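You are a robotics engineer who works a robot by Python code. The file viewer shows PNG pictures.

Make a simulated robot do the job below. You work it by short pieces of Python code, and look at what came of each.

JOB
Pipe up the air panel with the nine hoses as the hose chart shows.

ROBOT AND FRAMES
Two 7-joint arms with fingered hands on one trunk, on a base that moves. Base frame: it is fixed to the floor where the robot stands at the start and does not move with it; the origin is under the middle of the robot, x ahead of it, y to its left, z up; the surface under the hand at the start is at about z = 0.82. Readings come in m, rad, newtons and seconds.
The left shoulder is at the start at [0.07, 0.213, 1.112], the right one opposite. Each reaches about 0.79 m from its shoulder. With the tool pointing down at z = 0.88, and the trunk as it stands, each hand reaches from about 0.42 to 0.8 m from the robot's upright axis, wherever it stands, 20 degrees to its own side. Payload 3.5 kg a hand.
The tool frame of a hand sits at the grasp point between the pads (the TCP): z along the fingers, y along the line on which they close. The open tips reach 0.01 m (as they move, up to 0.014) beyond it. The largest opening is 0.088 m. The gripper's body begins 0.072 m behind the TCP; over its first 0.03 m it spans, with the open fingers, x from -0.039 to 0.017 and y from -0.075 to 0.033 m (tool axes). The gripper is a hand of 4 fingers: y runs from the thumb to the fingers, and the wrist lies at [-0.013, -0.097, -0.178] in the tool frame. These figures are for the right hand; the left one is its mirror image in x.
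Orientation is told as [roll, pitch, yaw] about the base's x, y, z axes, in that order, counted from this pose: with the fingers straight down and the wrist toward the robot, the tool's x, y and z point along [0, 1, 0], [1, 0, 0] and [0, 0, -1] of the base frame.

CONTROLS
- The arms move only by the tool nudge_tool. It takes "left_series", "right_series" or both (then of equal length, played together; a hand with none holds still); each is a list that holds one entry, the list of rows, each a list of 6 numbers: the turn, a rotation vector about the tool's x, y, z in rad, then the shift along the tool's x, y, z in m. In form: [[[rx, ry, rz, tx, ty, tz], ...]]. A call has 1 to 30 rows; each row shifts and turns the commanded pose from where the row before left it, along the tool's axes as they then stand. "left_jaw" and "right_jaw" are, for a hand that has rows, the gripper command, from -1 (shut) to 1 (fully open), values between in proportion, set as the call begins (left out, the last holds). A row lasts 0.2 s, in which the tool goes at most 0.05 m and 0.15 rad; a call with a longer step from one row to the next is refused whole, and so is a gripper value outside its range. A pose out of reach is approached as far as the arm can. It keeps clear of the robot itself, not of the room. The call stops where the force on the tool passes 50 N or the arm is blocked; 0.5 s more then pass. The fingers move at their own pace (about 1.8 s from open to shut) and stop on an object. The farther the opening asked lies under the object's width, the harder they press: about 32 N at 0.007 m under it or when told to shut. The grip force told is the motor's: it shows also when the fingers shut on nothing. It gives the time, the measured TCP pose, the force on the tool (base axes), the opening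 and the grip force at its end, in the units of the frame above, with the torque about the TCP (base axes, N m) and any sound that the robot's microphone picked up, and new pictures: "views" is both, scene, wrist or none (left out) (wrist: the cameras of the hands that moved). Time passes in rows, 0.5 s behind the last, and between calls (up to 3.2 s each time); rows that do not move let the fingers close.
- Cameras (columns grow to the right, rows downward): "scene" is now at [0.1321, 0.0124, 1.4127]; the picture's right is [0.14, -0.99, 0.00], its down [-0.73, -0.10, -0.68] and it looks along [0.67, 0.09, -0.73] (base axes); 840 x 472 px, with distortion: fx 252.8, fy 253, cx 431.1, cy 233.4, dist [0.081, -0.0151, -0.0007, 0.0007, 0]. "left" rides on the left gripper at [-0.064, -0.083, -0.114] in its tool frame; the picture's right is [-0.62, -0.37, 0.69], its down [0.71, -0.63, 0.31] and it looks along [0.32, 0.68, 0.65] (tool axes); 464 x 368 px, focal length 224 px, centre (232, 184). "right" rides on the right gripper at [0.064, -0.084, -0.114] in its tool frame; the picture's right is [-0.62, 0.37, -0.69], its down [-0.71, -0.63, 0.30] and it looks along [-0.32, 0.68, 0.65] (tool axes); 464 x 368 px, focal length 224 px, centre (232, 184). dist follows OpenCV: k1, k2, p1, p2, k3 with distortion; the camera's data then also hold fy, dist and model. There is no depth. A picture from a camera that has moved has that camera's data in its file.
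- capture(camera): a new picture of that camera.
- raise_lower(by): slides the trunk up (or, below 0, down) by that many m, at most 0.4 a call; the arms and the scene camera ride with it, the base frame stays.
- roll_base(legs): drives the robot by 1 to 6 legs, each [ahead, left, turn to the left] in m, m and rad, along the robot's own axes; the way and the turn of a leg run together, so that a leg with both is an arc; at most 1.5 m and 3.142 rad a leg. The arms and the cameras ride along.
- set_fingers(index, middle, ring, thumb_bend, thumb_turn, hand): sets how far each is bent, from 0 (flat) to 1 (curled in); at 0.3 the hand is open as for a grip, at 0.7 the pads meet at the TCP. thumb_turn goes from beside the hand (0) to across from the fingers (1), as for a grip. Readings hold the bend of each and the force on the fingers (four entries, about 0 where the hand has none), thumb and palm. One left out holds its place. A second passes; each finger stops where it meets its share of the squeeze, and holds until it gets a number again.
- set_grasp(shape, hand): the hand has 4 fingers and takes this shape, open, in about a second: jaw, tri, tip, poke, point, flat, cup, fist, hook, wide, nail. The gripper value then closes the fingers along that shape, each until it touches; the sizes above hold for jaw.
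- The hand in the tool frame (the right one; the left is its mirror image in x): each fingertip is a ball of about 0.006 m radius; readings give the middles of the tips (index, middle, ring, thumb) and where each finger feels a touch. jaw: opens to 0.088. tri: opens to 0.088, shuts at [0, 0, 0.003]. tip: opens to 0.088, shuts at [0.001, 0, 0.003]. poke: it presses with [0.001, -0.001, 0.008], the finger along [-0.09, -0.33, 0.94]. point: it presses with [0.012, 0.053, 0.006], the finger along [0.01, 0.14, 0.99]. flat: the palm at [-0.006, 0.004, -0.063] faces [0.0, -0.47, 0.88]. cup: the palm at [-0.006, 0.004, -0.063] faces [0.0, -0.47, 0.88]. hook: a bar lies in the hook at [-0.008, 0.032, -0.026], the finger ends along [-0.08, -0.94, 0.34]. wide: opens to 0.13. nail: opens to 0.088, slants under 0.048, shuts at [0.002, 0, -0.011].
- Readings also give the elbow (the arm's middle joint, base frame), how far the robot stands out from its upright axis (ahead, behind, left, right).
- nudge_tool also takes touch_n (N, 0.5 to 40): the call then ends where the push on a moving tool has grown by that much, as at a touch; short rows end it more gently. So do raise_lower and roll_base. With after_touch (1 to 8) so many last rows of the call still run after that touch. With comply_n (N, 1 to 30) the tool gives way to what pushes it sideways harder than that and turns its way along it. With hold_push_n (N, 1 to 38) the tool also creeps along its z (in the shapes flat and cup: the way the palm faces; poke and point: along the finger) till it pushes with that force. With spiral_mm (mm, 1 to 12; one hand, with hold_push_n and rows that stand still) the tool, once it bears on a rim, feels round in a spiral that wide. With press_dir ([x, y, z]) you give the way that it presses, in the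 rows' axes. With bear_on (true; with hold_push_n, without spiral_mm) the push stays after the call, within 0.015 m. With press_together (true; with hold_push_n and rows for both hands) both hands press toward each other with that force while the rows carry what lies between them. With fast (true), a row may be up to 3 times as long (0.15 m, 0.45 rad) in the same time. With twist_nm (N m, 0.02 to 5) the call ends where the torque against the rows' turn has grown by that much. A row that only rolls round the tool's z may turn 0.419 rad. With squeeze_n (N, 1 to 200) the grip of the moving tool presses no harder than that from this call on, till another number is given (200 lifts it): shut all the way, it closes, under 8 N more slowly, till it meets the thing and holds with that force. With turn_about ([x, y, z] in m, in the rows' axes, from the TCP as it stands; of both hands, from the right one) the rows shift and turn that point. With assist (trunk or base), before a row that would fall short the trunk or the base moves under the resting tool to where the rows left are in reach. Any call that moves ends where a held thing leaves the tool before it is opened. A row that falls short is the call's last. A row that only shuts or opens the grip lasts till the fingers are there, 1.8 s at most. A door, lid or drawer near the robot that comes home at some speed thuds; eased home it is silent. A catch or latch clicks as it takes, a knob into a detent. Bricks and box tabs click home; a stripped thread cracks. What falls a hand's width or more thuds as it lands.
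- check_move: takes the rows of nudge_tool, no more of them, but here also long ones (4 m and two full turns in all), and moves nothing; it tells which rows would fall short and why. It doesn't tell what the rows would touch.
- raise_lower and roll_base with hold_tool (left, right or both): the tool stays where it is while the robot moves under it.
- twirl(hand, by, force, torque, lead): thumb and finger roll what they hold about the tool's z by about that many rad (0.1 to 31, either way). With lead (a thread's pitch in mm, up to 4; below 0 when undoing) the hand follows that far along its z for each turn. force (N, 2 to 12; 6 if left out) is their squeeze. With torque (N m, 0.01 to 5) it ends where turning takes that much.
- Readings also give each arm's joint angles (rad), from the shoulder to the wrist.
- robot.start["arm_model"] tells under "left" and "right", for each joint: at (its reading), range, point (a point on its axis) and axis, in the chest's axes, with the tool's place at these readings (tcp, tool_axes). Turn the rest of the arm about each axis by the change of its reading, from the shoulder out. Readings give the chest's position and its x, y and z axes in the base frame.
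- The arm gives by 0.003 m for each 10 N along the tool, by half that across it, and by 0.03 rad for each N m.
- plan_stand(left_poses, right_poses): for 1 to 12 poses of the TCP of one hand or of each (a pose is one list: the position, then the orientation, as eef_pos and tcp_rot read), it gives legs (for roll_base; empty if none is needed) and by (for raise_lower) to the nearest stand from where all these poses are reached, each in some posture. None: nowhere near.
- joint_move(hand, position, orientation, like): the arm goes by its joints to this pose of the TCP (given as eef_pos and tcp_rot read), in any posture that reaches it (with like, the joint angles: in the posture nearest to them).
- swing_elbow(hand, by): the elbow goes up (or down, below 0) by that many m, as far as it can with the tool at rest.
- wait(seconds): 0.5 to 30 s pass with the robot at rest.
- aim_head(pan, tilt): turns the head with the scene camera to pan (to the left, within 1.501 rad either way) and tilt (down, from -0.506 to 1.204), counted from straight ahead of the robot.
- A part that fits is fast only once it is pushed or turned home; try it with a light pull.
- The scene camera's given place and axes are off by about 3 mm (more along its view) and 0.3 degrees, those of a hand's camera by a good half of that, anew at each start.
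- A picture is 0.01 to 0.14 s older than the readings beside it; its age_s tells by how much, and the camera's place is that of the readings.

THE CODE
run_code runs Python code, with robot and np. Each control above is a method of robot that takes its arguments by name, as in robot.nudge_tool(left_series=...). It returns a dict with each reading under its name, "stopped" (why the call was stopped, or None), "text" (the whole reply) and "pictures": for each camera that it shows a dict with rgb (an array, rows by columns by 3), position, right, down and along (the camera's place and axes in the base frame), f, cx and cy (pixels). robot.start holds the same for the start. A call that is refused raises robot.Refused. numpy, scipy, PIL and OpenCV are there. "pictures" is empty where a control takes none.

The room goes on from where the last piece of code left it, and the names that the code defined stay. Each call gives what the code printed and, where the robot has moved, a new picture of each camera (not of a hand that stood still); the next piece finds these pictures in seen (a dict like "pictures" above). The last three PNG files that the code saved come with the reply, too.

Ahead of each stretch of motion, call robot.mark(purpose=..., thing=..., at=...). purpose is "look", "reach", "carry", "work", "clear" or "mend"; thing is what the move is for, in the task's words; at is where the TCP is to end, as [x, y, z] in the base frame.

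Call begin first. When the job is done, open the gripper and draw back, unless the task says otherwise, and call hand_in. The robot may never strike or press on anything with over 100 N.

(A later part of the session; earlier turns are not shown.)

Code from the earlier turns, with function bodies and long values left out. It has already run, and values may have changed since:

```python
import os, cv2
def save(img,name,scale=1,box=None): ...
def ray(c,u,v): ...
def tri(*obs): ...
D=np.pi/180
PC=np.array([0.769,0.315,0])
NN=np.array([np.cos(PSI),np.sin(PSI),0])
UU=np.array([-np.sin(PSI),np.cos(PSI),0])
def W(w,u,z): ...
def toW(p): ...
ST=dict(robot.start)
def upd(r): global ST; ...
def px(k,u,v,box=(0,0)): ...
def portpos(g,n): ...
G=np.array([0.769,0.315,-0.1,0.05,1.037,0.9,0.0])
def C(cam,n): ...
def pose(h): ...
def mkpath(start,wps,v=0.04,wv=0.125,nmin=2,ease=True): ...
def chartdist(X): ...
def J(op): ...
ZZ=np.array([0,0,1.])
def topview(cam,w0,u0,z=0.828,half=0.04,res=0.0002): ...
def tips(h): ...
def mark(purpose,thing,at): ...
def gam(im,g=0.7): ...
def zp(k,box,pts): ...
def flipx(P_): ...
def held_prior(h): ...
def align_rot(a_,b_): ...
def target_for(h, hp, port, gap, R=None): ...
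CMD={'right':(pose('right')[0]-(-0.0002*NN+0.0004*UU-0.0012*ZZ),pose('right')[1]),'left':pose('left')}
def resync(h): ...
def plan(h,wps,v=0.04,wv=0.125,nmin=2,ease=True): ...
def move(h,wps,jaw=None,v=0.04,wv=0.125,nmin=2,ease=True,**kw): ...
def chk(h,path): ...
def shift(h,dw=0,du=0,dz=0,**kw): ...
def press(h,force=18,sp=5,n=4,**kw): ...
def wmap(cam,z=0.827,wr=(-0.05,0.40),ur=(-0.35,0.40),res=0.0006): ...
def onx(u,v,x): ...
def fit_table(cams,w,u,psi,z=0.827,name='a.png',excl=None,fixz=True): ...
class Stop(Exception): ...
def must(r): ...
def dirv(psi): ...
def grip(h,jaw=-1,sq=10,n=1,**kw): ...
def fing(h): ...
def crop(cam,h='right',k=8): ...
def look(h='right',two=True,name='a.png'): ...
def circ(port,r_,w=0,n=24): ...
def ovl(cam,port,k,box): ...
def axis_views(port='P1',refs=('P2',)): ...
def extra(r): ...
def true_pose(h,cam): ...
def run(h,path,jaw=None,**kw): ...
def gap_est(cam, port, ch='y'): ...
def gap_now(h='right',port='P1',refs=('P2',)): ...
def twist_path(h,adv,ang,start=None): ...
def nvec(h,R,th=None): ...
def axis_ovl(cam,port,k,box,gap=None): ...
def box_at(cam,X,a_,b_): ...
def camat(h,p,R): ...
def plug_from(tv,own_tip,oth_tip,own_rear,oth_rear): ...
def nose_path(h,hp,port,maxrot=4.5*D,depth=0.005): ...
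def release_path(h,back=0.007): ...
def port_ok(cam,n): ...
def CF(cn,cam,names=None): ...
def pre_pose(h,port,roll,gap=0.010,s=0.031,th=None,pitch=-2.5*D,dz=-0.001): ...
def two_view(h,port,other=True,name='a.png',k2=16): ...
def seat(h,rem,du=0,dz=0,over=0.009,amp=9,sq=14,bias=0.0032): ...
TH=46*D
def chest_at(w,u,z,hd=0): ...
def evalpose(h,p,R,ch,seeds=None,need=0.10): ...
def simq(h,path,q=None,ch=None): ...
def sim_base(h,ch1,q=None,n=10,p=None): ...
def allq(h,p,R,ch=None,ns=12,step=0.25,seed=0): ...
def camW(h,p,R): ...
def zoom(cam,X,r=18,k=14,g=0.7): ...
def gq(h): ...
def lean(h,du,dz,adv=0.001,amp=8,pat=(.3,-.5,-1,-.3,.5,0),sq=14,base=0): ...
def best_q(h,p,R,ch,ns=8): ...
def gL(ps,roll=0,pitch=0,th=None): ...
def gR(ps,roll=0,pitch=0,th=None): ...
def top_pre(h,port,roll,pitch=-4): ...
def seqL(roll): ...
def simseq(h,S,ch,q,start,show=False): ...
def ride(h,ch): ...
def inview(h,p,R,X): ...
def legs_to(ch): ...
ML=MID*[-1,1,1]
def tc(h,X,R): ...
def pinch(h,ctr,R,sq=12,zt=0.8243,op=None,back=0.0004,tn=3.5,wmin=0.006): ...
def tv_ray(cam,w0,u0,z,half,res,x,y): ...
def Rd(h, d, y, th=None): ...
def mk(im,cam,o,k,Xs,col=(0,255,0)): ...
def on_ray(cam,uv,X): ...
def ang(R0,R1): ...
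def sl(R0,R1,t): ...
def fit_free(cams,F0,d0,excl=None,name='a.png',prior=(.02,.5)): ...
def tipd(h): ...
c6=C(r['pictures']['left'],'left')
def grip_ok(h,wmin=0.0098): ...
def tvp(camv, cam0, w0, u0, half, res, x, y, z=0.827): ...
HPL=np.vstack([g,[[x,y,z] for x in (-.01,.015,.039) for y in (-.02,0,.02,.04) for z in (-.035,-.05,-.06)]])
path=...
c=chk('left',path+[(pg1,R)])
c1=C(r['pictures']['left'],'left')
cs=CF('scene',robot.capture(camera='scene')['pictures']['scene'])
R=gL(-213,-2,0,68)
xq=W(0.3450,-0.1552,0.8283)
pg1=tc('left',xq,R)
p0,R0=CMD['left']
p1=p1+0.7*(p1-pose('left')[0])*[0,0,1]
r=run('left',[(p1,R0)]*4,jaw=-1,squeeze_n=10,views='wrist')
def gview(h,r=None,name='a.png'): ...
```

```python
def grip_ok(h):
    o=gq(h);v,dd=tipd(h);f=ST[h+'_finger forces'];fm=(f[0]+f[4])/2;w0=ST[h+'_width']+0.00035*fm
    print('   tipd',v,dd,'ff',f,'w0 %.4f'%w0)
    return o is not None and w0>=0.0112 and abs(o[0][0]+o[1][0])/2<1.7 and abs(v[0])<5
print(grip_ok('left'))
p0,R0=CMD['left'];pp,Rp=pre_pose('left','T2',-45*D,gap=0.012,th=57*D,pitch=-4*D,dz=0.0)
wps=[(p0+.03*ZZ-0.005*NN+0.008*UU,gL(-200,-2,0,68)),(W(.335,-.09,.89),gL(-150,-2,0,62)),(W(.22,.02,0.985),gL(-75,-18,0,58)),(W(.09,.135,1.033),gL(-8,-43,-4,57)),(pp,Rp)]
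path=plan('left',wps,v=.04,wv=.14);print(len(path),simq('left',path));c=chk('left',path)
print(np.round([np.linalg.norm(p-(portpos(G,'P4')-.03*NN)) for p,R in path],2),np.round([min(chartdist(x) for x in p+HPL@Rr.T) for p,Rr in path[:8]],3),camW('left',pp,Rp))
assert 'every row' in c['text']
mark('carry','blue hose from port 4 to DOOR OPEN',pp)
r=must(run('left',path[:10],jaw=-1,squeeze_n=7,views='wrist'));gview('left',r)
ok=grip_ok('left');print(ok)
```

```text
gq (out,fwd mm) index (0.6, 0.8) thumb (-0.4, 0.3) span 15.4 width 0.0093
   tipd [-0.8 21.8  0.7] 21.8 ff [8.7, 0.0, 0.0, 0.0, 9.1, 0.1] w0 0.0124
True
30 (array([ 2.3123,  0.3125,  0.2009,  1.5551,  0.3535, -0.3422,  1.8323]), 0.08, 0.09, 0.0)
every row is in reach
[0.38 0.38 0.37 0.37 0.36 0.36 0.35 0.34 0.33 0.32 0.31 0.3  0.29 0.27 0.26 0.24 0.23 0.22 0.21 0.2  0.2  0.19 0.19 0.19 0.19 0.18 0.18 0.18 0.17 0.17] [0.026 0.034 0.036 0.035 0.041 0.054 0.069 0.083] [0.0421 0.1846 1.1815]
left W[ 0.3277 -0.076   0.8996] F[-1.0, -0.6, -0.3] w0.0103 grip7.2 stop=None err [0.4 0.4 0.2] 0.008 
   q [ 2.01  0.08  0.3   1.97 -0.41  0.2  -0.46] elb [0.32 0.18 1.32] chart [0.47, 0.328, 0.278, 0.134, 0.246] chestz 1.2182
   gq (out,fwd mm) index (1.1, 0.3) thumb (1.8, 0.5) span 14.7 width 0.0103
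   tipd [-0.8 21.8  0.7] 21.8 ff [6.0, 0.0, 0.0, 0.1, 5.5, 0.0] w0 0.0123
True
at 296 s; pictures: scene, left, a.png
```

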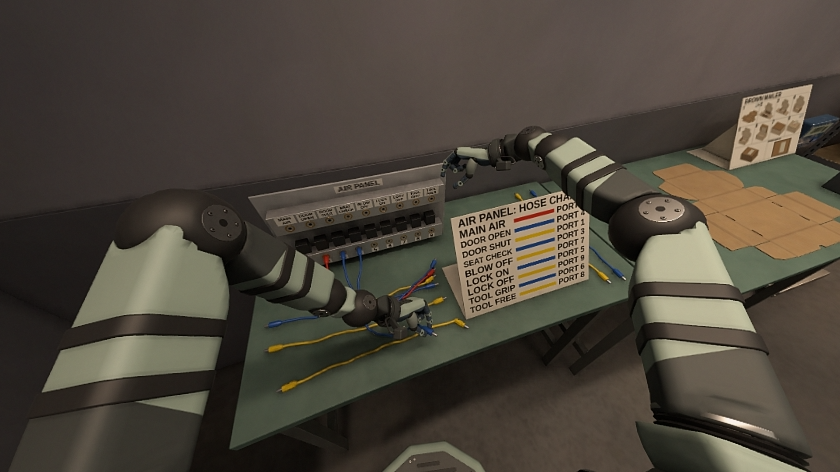

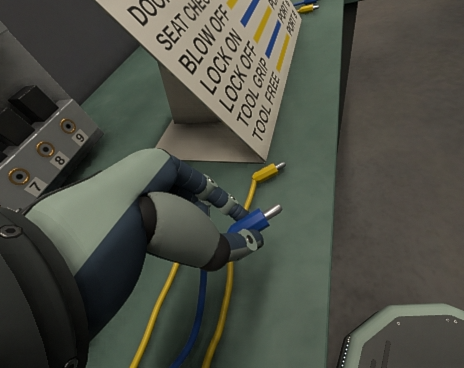

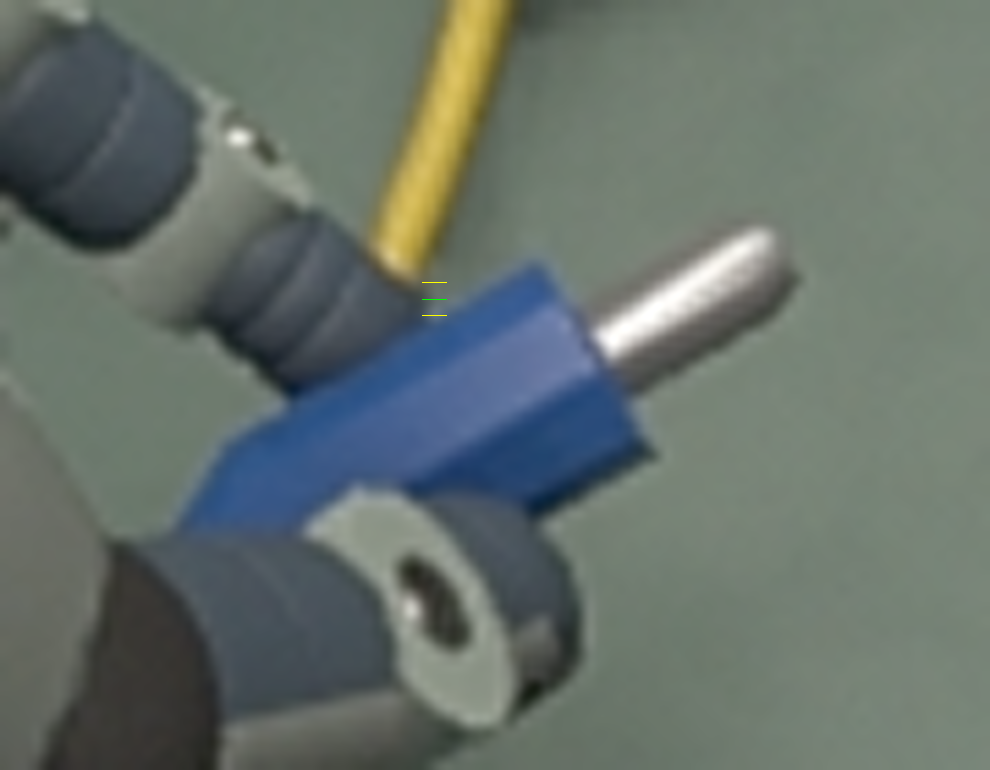

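```python
pp,Rp=pre_pose('left','T2',-45*D,gap=0.013,th=60*D,pitch=-4*D,dz=0.0)
wps=[(W(.22,.02,0.985),gL(-75,-18,0,60)),(W(.09,.135,1.033),gL(-8,-43,-4,60)),(pp,Rp)]
path=plan('left',wps,v=.04,wv=.135);c=chk('left',path);assert 'every row' in c['text']
r=must(run('left',path));print(grip_ok('left'))
tv=two_view('left','T2')
```

```text
every row is in reach
left W[ 0.3278 -0.0761  0.9   ] F[-0.7, -0.1, 0.0] w0.0000 grip7.6 stop=stopped in row 1 (left hand): the held thing left the tool; the commanded pose is now the measured one err [ 282.7 -228.  -129.7] 2.518 
   q [ 2.01  0.08  0.3   1.97 -0.41  0.19 -0.46] elb [0.32 0.18 1.32] chart [0.47, 0.327, 0.277, 0.133, 0.246] chestz 1.2182
   >> stopped in row 1 (left hand): the held thing left the tool; the commanded pose is now the measured one
Traceback (most recent call last):
  File "code167", line 5, in <module>
    r=must(run('left',path));print(grip_ok('left'))
  File "code32", line 4, in must
    if r['stopped']: raise Stop(r['stopped'])
                     ^^^^^^^^^^^^^^^^^^^^^^^^
Stop: stopped in row 1 (left hand): the held thing left the tool; the commanded pose is now the measured one
at 298 s; pictures: scene, left
```

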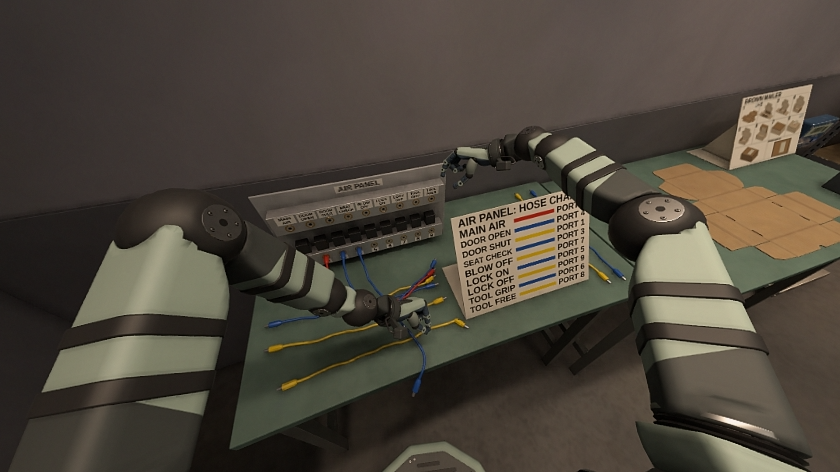

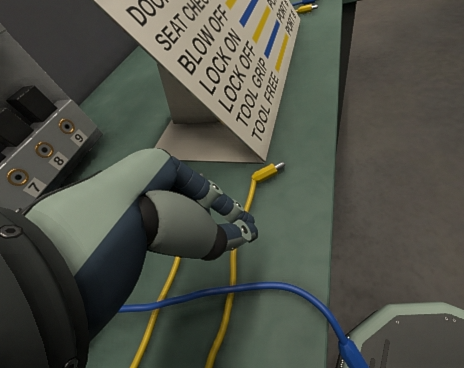

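```python
def gv(im,h='left',k=8):
    if h=='right': im=im[:,::-1]
    im=cv2.resize(gam(im[190:250,215:295],0.55),None,fx=k,fy=k,interpolation=cv2.INTER_CUBIC)
    for dy in (-2,0,2): cv2.line(im,(int((249-215+.5)*k)-12,int((212.2+dy-190)*k)),(int((249-215+.5)*k)+12,int((212.2+dy-190)*k)),(0,255,0) if dy==0 else (255,255,0),1)
    return im
save(gv(c6['rgb']),'b.png')
csA=CF('scene',robot.capture(camera='scene')['pictures']['scene']);clA=CF('left',robot.capture(camera='left')['pictures']['left'])
a,oA=zoom(csA,W(0.41,-0.015,0.80),20,18,0.6)
b=cv2.resize(gam(clA['rgb'][288:368,300:380],0.6),None,fx=9,fy=9,interpolation=cv2.INTER_CUBIC)
save(np.hstack([mk(a,csA,oA,18,[W(0.41,0,.80),W(.389,0,.82),W(.389,-0.02,.82)]),b]),'a.png')
print(robot.start.keys())
```

```text
refs ['T1', 'T2', 'T3', 'T4', 'T5', 'T6', 'T7', 'T8', 'T9', 'P5', 'P6', 'P7', 'P8', 'P9'] camfix scene [-0.   0.1 -0.1 -0.8  0.2 -0.4] [-0.03 -0.04 -0.07  0.02  0.03  0.04  0.06 -0.01  0.   -0.04 -0.08 -0.04 -0.03 -0.09 -0.04 -0.   -0.06 -0.03  0.11  0.09  0.06  0.03  0.06 -0.   -0.06  0.08
  0.08  0.05]
  refs ['P7', 'P8', 'P9'] camfix left [-0.   0.4 -0.2 -0.8 -0.5 -0.8] [-0.07  0.15  0.03  0.01  0.04 -0.1 ]
dict_keys(['stopped', 'text', 'time', 'left_eef_pos', 'left_tcp_rot', 'left_contact_force', 'left_wrist_torque', 'left_width', 'left_grip_force', 'left_shape', 'left_bend', 'left_finger forces', 'left_fingertips', 'left_joint angles', 'left_elbow', 'right_eef_pos', 'right_tcp_rot', 'right_contact_force', 'right_wrist_torque', 'right_width', 'right_grip_force', 'right_shape', 'right_bend', 'right_finger forces', 'right_fingertips', 'right_joint angles', 'right_elbow', 'trunk travel left (down, up)', 'robot x, y, heading', 'stands out', 'chest position', 'chest axes', 'head pan, tilt', 'pictures', 'arm_model'])
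at 298 s; pictures: b.png, a.png
```

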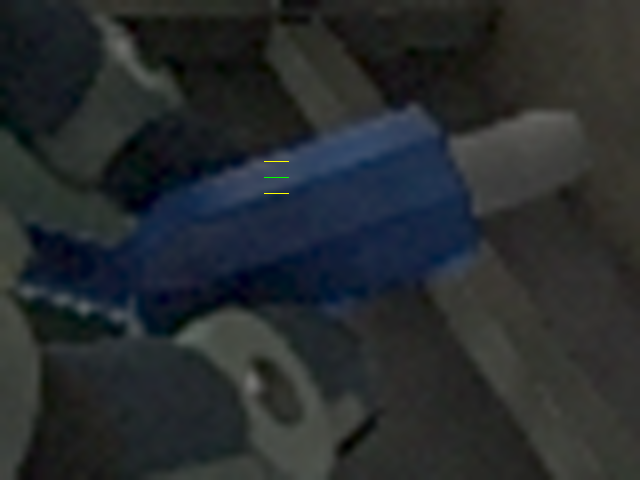

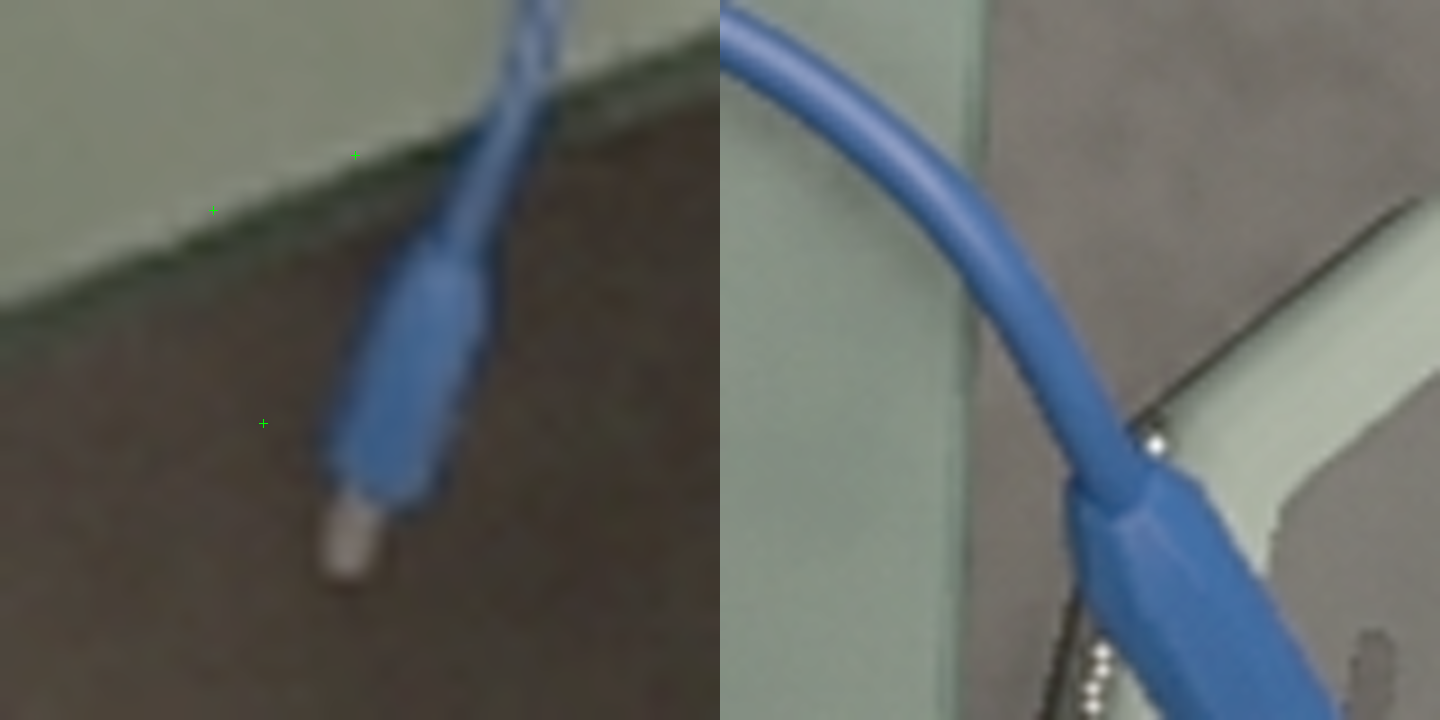

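```python
Jn,e=tri((csA,*px(18,452,258,oA)),(clA,*px(9,405,490,(300,288))));print(toW(Jn),e)
Mx,e=tri((csA,*px(18,405,385,oA)),(clA,*px(9,520,690,(300,288))));print(toW(Mx),e)
def at_len(cam,uv,X,L):
    d=ray(cam,*uv);d=d[1] if isinstance(d,tuple) else d;d=d/np.linalg.norm(d);b_=(X-cam['position'])@d;cc=np.sum((X-cam['position'])**2)-L*L
    return cam['position']+d*(b_+np.sqrt(max(0,b_*b_-cc)))
Tp=at_len(csA,px(18,345,572,oA),Jn,0.043);d_=(Tp-Jn)/0.043;print(toW(Tp),toW(PC+d_),np.arctan2(d_@UU,d_@NN)/D,np.arcsin(d_[2])/D)
xp=Jn+0.0135*d_;p0,R0=CMD['left'];ps0=np.arctan2(d_@UU,d_@NN)/D-360;pit0=np.arcsin(d_[2])/D
ppT,RpT=pre_pose('left','T2',-45*D,gap=0.012,pitch=-5*D,dz=0.0)
for ro in (0,15,30,-15):
    R=gL(ps0,ro,pit0);pgx=tc('left',xp,R)
    path=plan('left',[(pgx-0.035*R[:,2],R),(pgx,R)]);q,m,c_,e=simq('left',path)
    path2=mkpath((pgx,R),[(pgx+.04*ZZ,sl(R,gL(-140,0,-15),.2)),(W(.34,-.02,.90),gL(-140,0,-15)),(W(.22,.04,.99),gL(-70,-20)),(W(.085,.135,1.033),gL(-8,-43,-4)),(ppT,RpT)],wv=.14)
    print(ro,np.round(q,2),m,c_,e,len(path),simq('left',path2,q)[1:],len(path2),np.round(toW(pgx+np.array([[0,.019,.003],[0,-.019,.003],[.022,-.006,-.046],[.039,0,-.05]])@R.T),3).tolist())
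```

```text
[ 0.401  -0.0294  0.804 ] [0.0003, 0.0003]
[ 0.411  -0.0185  0.7954] [0.001, 0.001]
[ 0.4247 -0.0062  0.7766] [ 0.551   0.5401 -0.6361] 135.570675772875 -39.50358374136587
0 [ 1.8  -0.25  0.08  1.75 -0.6  -0.26 -1.74] 0.15 0.242 0.0 15 (0.19, 0.249, 0.0) 32 [[0.422, -0.036, 0.795], [0.395, -0.009, 0.795], [0.386, -0.037, 0.842], [0.378, -0.053, 0.845]]
15 [ 1.68 -0.17  0.03  1.56 -0.78 -0.53 -1.83] 0.23 0.237 0.0 16 (0.24, 0.245, 0.0) 32 [[0.424, -0.034, 0.799], [0.394, -0.012, 0.792], [0.382, -0.034, 0.841], [0.376, -0.051, 0.845]]
30 [ 1.51 -0.09  0.06  1.28 -0.97 -0.82 -1.82] 0.31 0.23 0.0 17 (0.24, 0.238, 0.0) 34 [[0.425, -0.03, 0.803], [0.393, -0.015, 0.788], [0.377, -0.032, 0.838], [0.374, -0.05, 0.844]]
-15 [ 1.89 -0.36  0.14  1.87 -0.42 -0.04 -1.53] 0.04 0.245 0.0 14 (0.08, 0.252, 0.0) 31 [[0.419, -0.038, 0.791], [0.398, -0.008, 0.799], [0.39, -0.04, 0.843], [0.38, -0.055, 0.845]]
at 298 s; pictures: none, as the robot has not moved
```

```python
xp=Jn+0.015*d_;R=gL(-204,-3,-42);pgx=tc('left',xp,R);print(toW(xp))
path=plan('left',[(W(.385,-.035,.865),sl(R0,R,.6)),(pgx-0.033*R[:,2],R)],wv=.135);c=chk('left',path+[(pgx-0.015*R[:,2],R),(pgx,R)]);assert 'every row' in c['text']
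mark('mend','dangling plug of the blue hose from port 4',pgx)
r=must(run('left',path,jaw=J(0.024),views='wrist'))
c4=C(r['pictures']['left'],'left');b4,o4=zoom(c4,xp,40,9,0.5);save(mk(b4,c4,o4,9,[Jn,xp,Tp]),'a.png')
```

```text
[ 0.4092 -0.0213  0.7945]
every row is in reach
left W[ 0.4096 -0.0248  0.8314] F[0.3, 0.2, -0.8] w0.0238 grip0.1 stop=None err [ 0.9 -0.9  1.1] 0.003 
   q [ 1.93 -0.18  0.15  2.02 -0.53  0.1  -1.54] elb [0.34 0.11 1.29] chart [0.408, 0.32, 0.286, 0.201, 0.321] chestz 1.2182
at 301 s; pictures: scene, left, a.png
```

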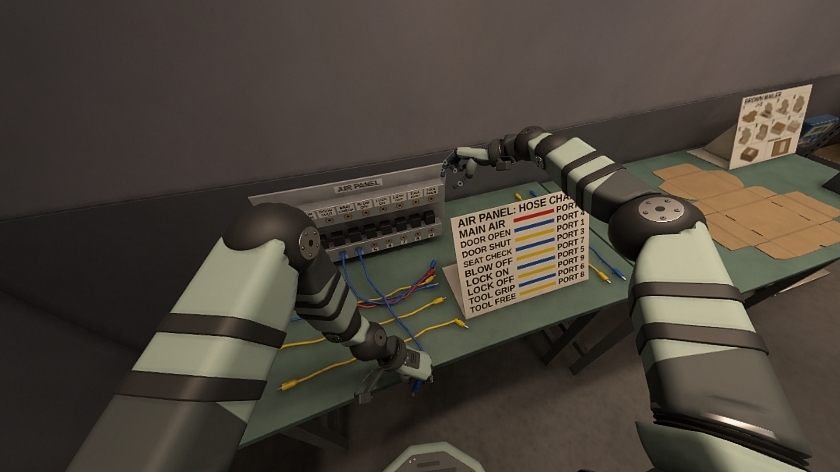

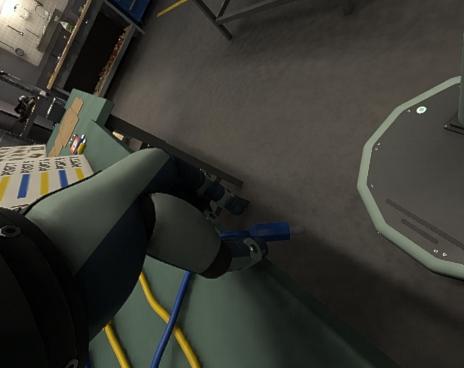

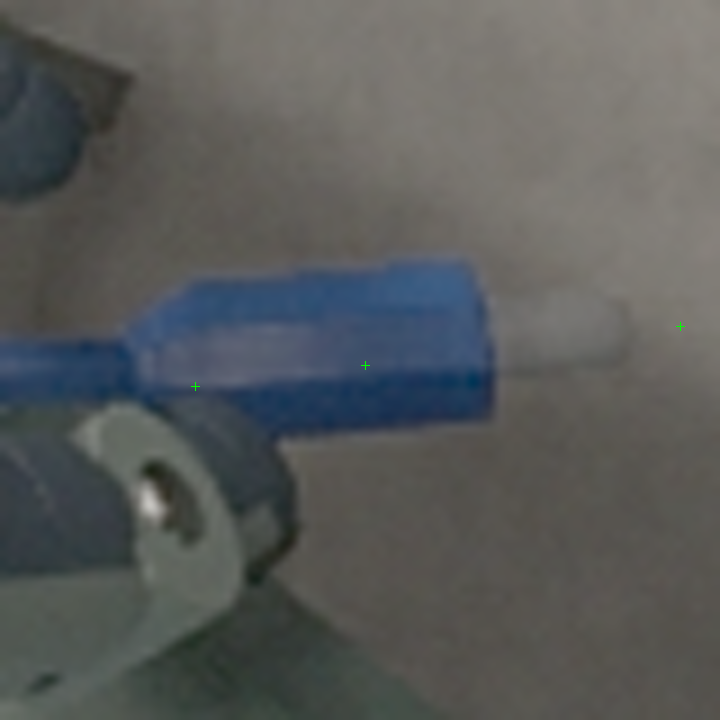

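```python
Pp=[]
for a_,b_ in (((452,255),(135,368)),((345,578),(632,328)),((412,375),(325,352))):
    X,e=tri((csA,*px(18,*a_,oA)),(c4,*px(9,*b_,o4)));Pp.append(X);print(toW(X),e)
d_=Pp[1]-Pp[0];print(np.linalg.norm(d_));d_/=np.linalg.norm(d_);print(toW(PC+d_))
ex=[[(228,240),(258,238),(268,246),(268,275),(228,285)]]
F,M=fit_free([c4,csA],Pp[0]+0.0305*d_,d_,excl=[ex,()])
F1,M1=fit_free([c4],F,M[:,0],excl=[ex],name=None)
print(toW(F-0.015*M[:,0]),toW(F1-0.015*M1[:,0]),np.arctan2(M[:,0]@UU,M[:,0]@NN)/D,np.arcsin(M[2,0])/D)
```

```text
[ 0.402  -0.0294  0.8125] [0.0008, 0.0008]
[ 0.4246 -0.0065  0.7823] [0.0019, 0.0019]
[ 0.4105 -0.0208  0.8014] [0.0011, 0.0011]
0.04419595328990098
[ 0.5125  0.5193 -0.6839]
  F [ 0.4157 -0.0145  0.7926] d [ 0.5115  0.5119 -0.6902] roll 32 cost 13.3
  F [ 0.416  -0.0146  0.7921] d [ 0.5318  0.5551 -0.6396] roll 34 cost 13.4
  F [ 0.4156 -0.0148  0.7922] d [ 0.5072  0.5015 -0.7009] roll 33 cost 13.4
  F [ 0.4148 -0.0174  0.789 ] d [ 0.4668  0.4092 -0.784 ] roll 34 cost 12.6
  F [ 0.4149 -0.0176  0.7884] d [ 0.4784  0.4362 -0.7621] roll 35 cost 12.5
  F [ 0.4146 -0.0155  0.7926] d [ 0.4325  0.3457 -0.8328] roll 31 cost 12.5
[ 0.408  -0.0221  0.803 ] [ 0.4081 -0.0207  0.8051] 134.97830364112335 -43.64294920669982
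at 301 s; pictures: a.png
```

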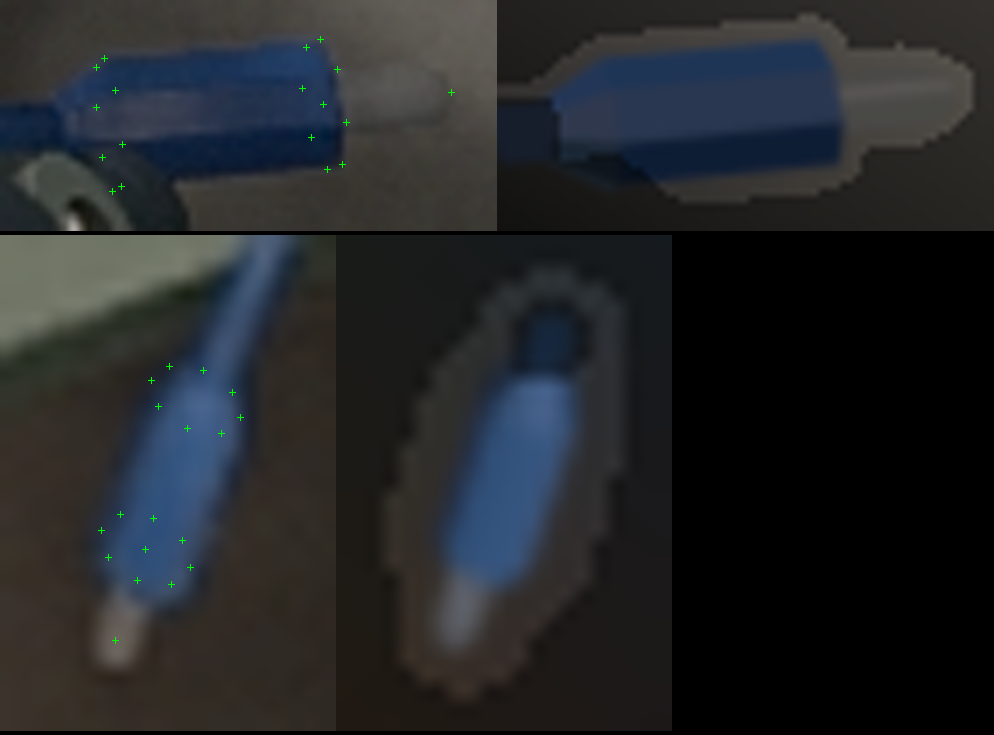

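```python
def edge_row(rgb,h,col):
    im=rgb.astype(float)
    if h=='right': im=im[:,::-1]
    R_,G_,B_=im[...,0],im[...,1],im[...,2];S=R_+G_+B_+20
    ch={'b':(B_-R_)/S,'y':(R_+G_-2*B_)/S,'r':(2*R_-G_-B_)/S}[col];out=[]
    for x in (249,250,251,252,253,254):
        pr=ch[202:224,x];lo=np.median(pr[:3]);hi=np.percentile(pr[8:],70);t=(lo+hi)/2
        i=next((i for i in range(1,len(pr)-1) if pr[i]>=t and pr[i+1]>=t and pr[i-1]<t),None)
        if i is not None: out.append((x,202+i-1+(t-pr[i-1])/(pr[i]-pr[i-1])+0.5))
    if len(out)<3: return None
    o=np.array(out);return round(float(np.median(o[:,1]+0.38*(o[:,0]-249))),1)
print('C was',edge_row(c6['rgb'],'left','b'))
xp=W(0.4088,-0.0218,0.8028);R=gL(-207,-3,-43);pgx=tc('left',xp,R)
r=must(move('left',[(pgx-0.012*R[:,2],R),(pgx,R)],v=0.008,wv=.08,touch_n=5));print(toW(tips('left')))
p0,R0=CMD['left'];p1=p0+0.7*(pgx-pose('left')[0])
r=run('left',[(p1,R0)]*4,jaw=-1,squeeze_n=7,views='wrist');print(grip_ok('left'),toW(tips('left')),edge_row(r['pictures']['left']['rgb'],'left','b'))
gview('left',r);
```

```text
C was 208.4
left W[ 0.4084 -0.0219  0.804 ] F[-0.3, 0.3, 0.1] w0.0237 grip0.0 stop=None err [-0.5  0.9 -1.7] 0.008 
   q [ 1.84 -0.19  0.13  1.95 -0.54  0.1  -1.6 ] elb [0.33 0.1  1.27] chart [0.391, 0.313, 0.279, 0.203, 0.316] chestz 1.2182
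[[ 0.4161 -0.0378  0.799 ]
 [ 0.4004 -0.0235  0.844 ]
 [ 0.387  -0.028   0.8512]
 [ 0.4009 -0.0055  0.8028]]
left W[ 0.4088 -0.0234  0.8063] F[0.3, 0.2, -0.9] w0.0108 grip6.1 stop=None err [-0.3 -0.2 -0.1] 0.006 
   q [ 1.85 -0.2   0.13  1.96 -0.54  0.1  -1.6 ] elb [0.33 0.1  1.27] chart [0.392, 0.313, 0.279, 0.202, 0.316] chestz 1.2182
   gq (out,fwd mm) index (-1.1, -0.3) thumb (1.9, 0.7) span 14.5 width 0.0108
   tipd [-0.5 23.1  0.3] 23.1 ff [5.6, 0.0, 0.0, 0.0, 5.5, 0.0] w0 0.0127
True [[ 0.4133 -0.031   0.8035]
 [ 0.4012 -0.0253  0.8487]
 [ 0.3874 -0.0287  0.8564]
 [ 0.4033 -0.0102  0.8048]] 218.2
at 304 s; pictures: scene, left, a.png
```

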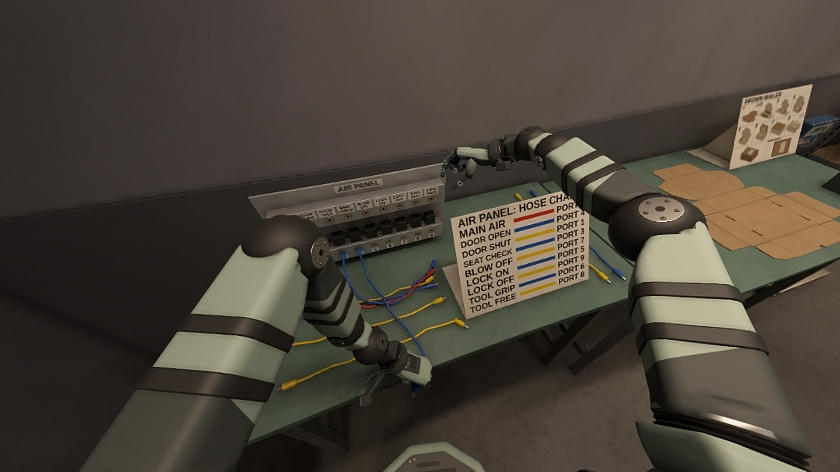

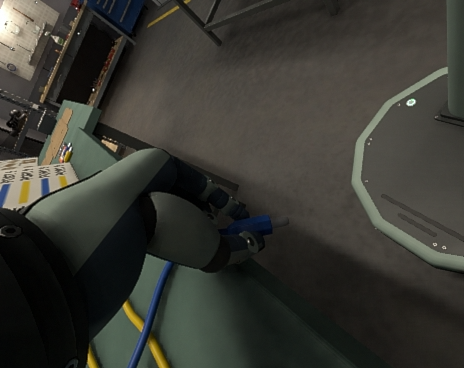

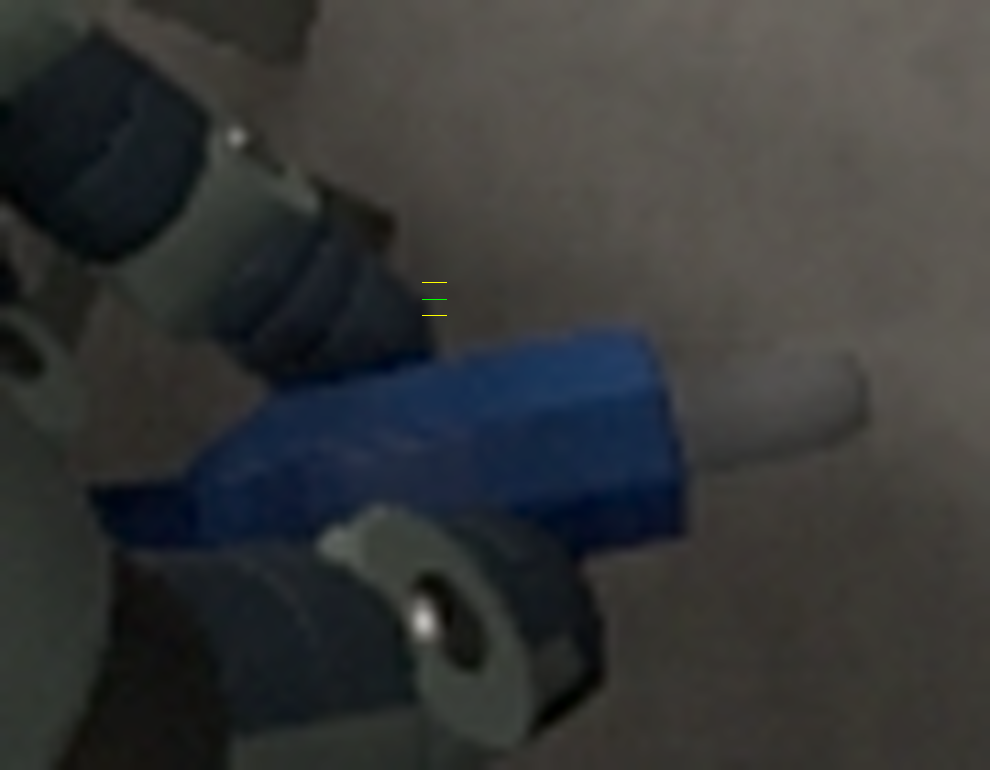

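```python
def ymid(h): t=np.array(ST[h+'_fingertips']);return (t[0,1]+t[3,1])/2
def upv(h,R=None,th=None):
    th=th or TH;R=CMD[h][1] if R is None else R;return R@np.array([(1 if h=='right' else -1)*np.cos(th),0,-np.sin(th)])
print(ymid('left'))
p0,R0=CMD['left'];R=gL(-211,-3,-43);m0=p0+R0@ML;p1=tc('left',m0-0.0026*upv('left')-0.002*R0[:,1],R)
r=must(run('left',[(p0,R0),(0.5*(p0+p1),sl(R0,R,.5)),(p1,R)],jaw=J(0.021)))
print((pose('left')[0]+pose('left')[1]@ML-(p1+R@ML))@upv('left'))
r=run('left',[(p1,R)]*4,jaw=-1,squeeze_n=7,views='wrist');print(grip_ok('left'),ymid('left'),edge_row(r['pictures']['left']['rgb'],'left','b'))
gview('left',r);
```

```text
-0.0026500000000000004
left W[ 0.4081 -0.0221  0.8056] F[-2.7, 1.2, 1.4] w0.0217 grip0.0 stop=None err [ 1.5 -0.   1. ] 0.006 
   q [ 1.84 -0.2   0.12  1.93 -0.55  0.04 -1.65] elb [0.33 0.1  1.27] chart [0.391, 0.311, 0.275, 0.202, 0.314] chestz 1.2192
0.0016285137756592886
left W[ 0.4061 -0.0227  0.8035] F[0.1, -0.5, 0.2] w0.0097 grip3.1 stop=None err [-0.5 -0.6 -1.1] 0.006 
   q [ 1.84 -0.2   0.11  1.92 -0.55  0.04 -1.65] elb [0.33 0.1  1.27] chart [0.391, 0.312, 0.276, 0.204, 0.316] chestz 1.2176
   gq (out,fwd mm) index (-1.2, -0.0) thumb (-1.3, 1.4) span 14.8 width 0.0097
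   tipd [-0.9 24.2  0.9] 24.2 ff [3.0, 0.0, 0.1, 0.0, 3.0, 0.0] w0 0.0108
False 0.0014999999999999996 214.3
at 307 s; pictures: scene, left, a.png
```

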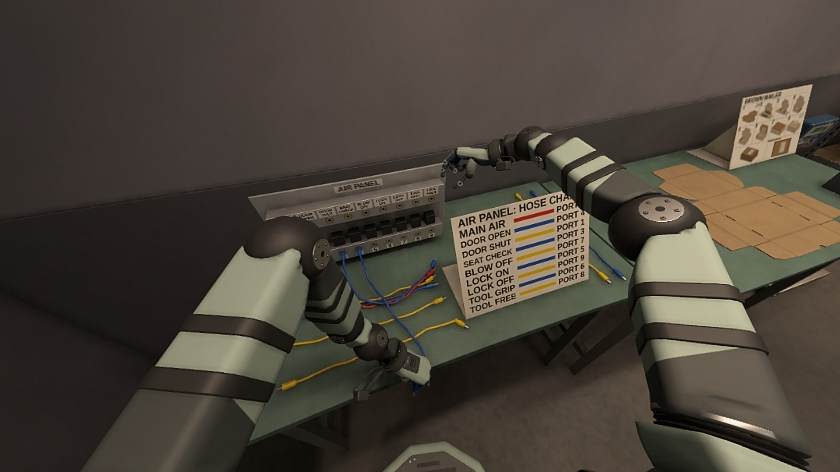

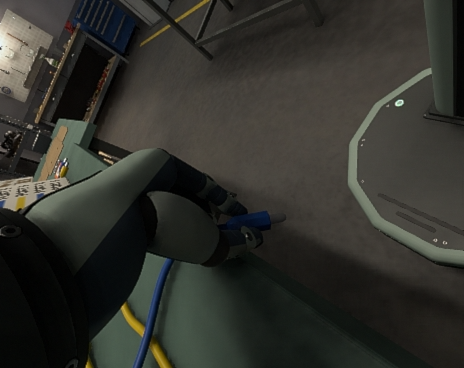

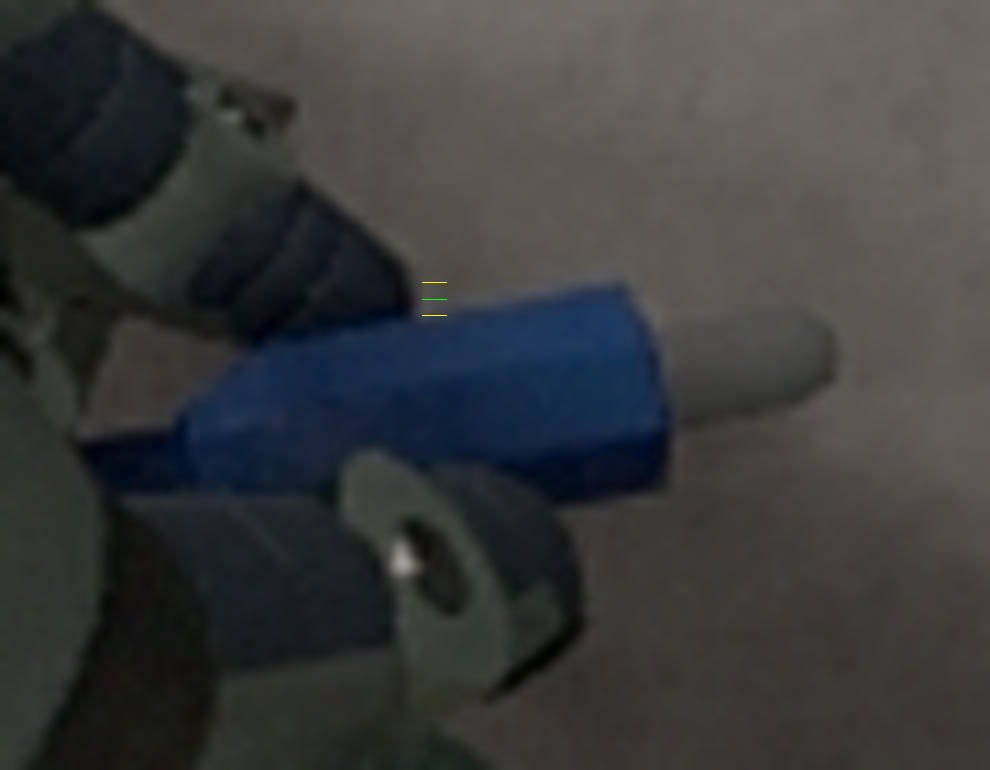

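```python
ims=[r['pictures']['left']['rgb']]
for i in range(2):
    rr=upd(robot.wait(seconds=2.5));ims.append(robot.capture(camera='left')['pictures']['left']['rgb']);print(rr['time'],grip_ok('left'),ymid('left'),edge_row(ims[-1],'left','b'),rr['left_mean force'])
save(np.hstack([gv(i,k=6) for i in ims]),'a.png')
```

```text
gq (out,fwd mm) index (-1.5, 0.1) thumb (-0.4, 1.3) span 14.8 width 0.0097
   tipd [-0.9 24.2  0.9] 24.2 ff [3.0, 0.0, 0.1, 0.0, 3.1, 0.0] w0 0.0108
309.3 False 0.0014999999999999996 214.5 [0.14, 0.22, 0.22]
   gq (out,fwd mm) index (-1.2, 0.2) thumb (-0.5, 1.4) span 15.5 width 0.0097
   tipd [-0.9 24.2  0.9] 24.2 ff [2.9, 0.1, 0.1, 0.0, 3.0, 0.1] w0 0.0107
311.8 False 0.0014999999999999996 214.5 [-0.03, 0.09, -0.13]
at 312 s; pictures: scene, a.png
```

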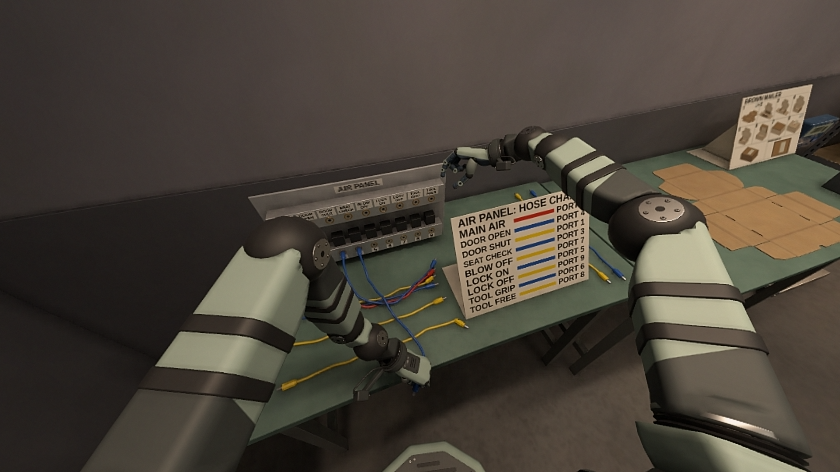

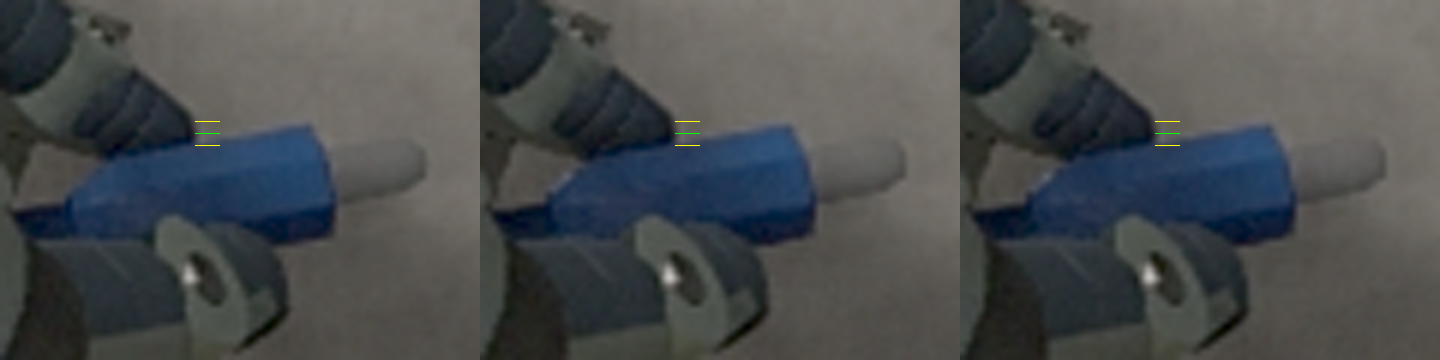

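```python
p0,R0=CMD['left'];pp,Rp=pre_pose('left','T2',-45*D,gap=0.013,pitch=-3*D,dz=0.0)
wps=[(p0+.035*ZZ-0.002*NN,gL(-208,-3,-40)),(W(.355,-.02,.93),gL(-180,0,-20)),(W(.29,.0,1.0),gL(-125,-5,-5)),(W(.2,.06,1.035),gL(-62,-22,-3)),(W(.09,.135,1.036),gL(-8,-43,-3)),(pp,Rp)]
path=plan('left',wps,v=.045,wv=.14);print(len(path),simq('left',path),np.round([np.linalg.norm(p-(portpos(G,'P4')-.03*NN)) for p,R in path],2));c=chk('left',path)
assert 'every row' in c['text']
mark('carry','blue hose from port 4 to DOOR OPEN',pp)
r=must(run('left',path));print(grip_ok('left'),ymid('left'))
tv=two_view('left','T2')
```

```text
31 (array([ 2.3542,  0.2204,  0.1498,  1.7025,  0.3358, -0.0982,  2.07  ]), 0.21, 0.277, 0.0) [0.39 0.38 0.37 0.35 0.34 0.33 0.32 0.32 0.31 0.31 0.3  0.29 0.29 0.28 0.27 0.27 0.26 0.25 0.24 0.24 0.23 0.22 0.21 0.21 0.2  0.19 0.19 0.18 0.18 0.18 0.18]
every row is in reach
left W[0.0456 0.1517 1.0324] F[0.1, 0.9, -0.4] w0.0070 grip3.6 stop=None err [-0.8  0.9  0.8] 0.005 
   q [ 2.36  0.27  0.2   1.72  0.39 -0.07  2.04] elb [0.36 0.25 1.4 ] chart [0.581, 0.406, 0.383, 0.361, 0.401] chestz 1.2191
   gq (out,fwd mm) index (1.1, -0.1) thumb (-0.1, -0.3) span 14.4 width 0.007
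   tipd [ 0.  20.9  1. ] 20.9 ff [2.5, 0.1, 0.1, 0.0, 2.6, 0.0] w0 0.0079
False 0.0010499999999999997
  refs ['T1', 'T2', 'T3'] camfix left [-0.2 -3.2  0.4  4.1 -0.3 -2.8] [-0.1  -0.01 -0.15 -0.16  0.24 -0.13]
  refs ['T1', 'T2', 'T3', 'T4', 'T5', 'T6', 'T7', 'T8', 'P5', 'P6', 'P7', 'P8', 'P9'] camfix right [-0.2 -0.2  0.9  0.6 -0.2 -0. ] [-0.11 -0.02  0.03  0.06 -0.05  0.07  0.13  0.12  0.1  -0.    0.03  0.07  0.02 -0.04 -0.06 -0.05 -0.09 -0.04  0.    0.08 -0.   -0.05 -0.06 -0.04 -0.02 -0.17]
at 320 s; pictures: scene, left, a.png
```

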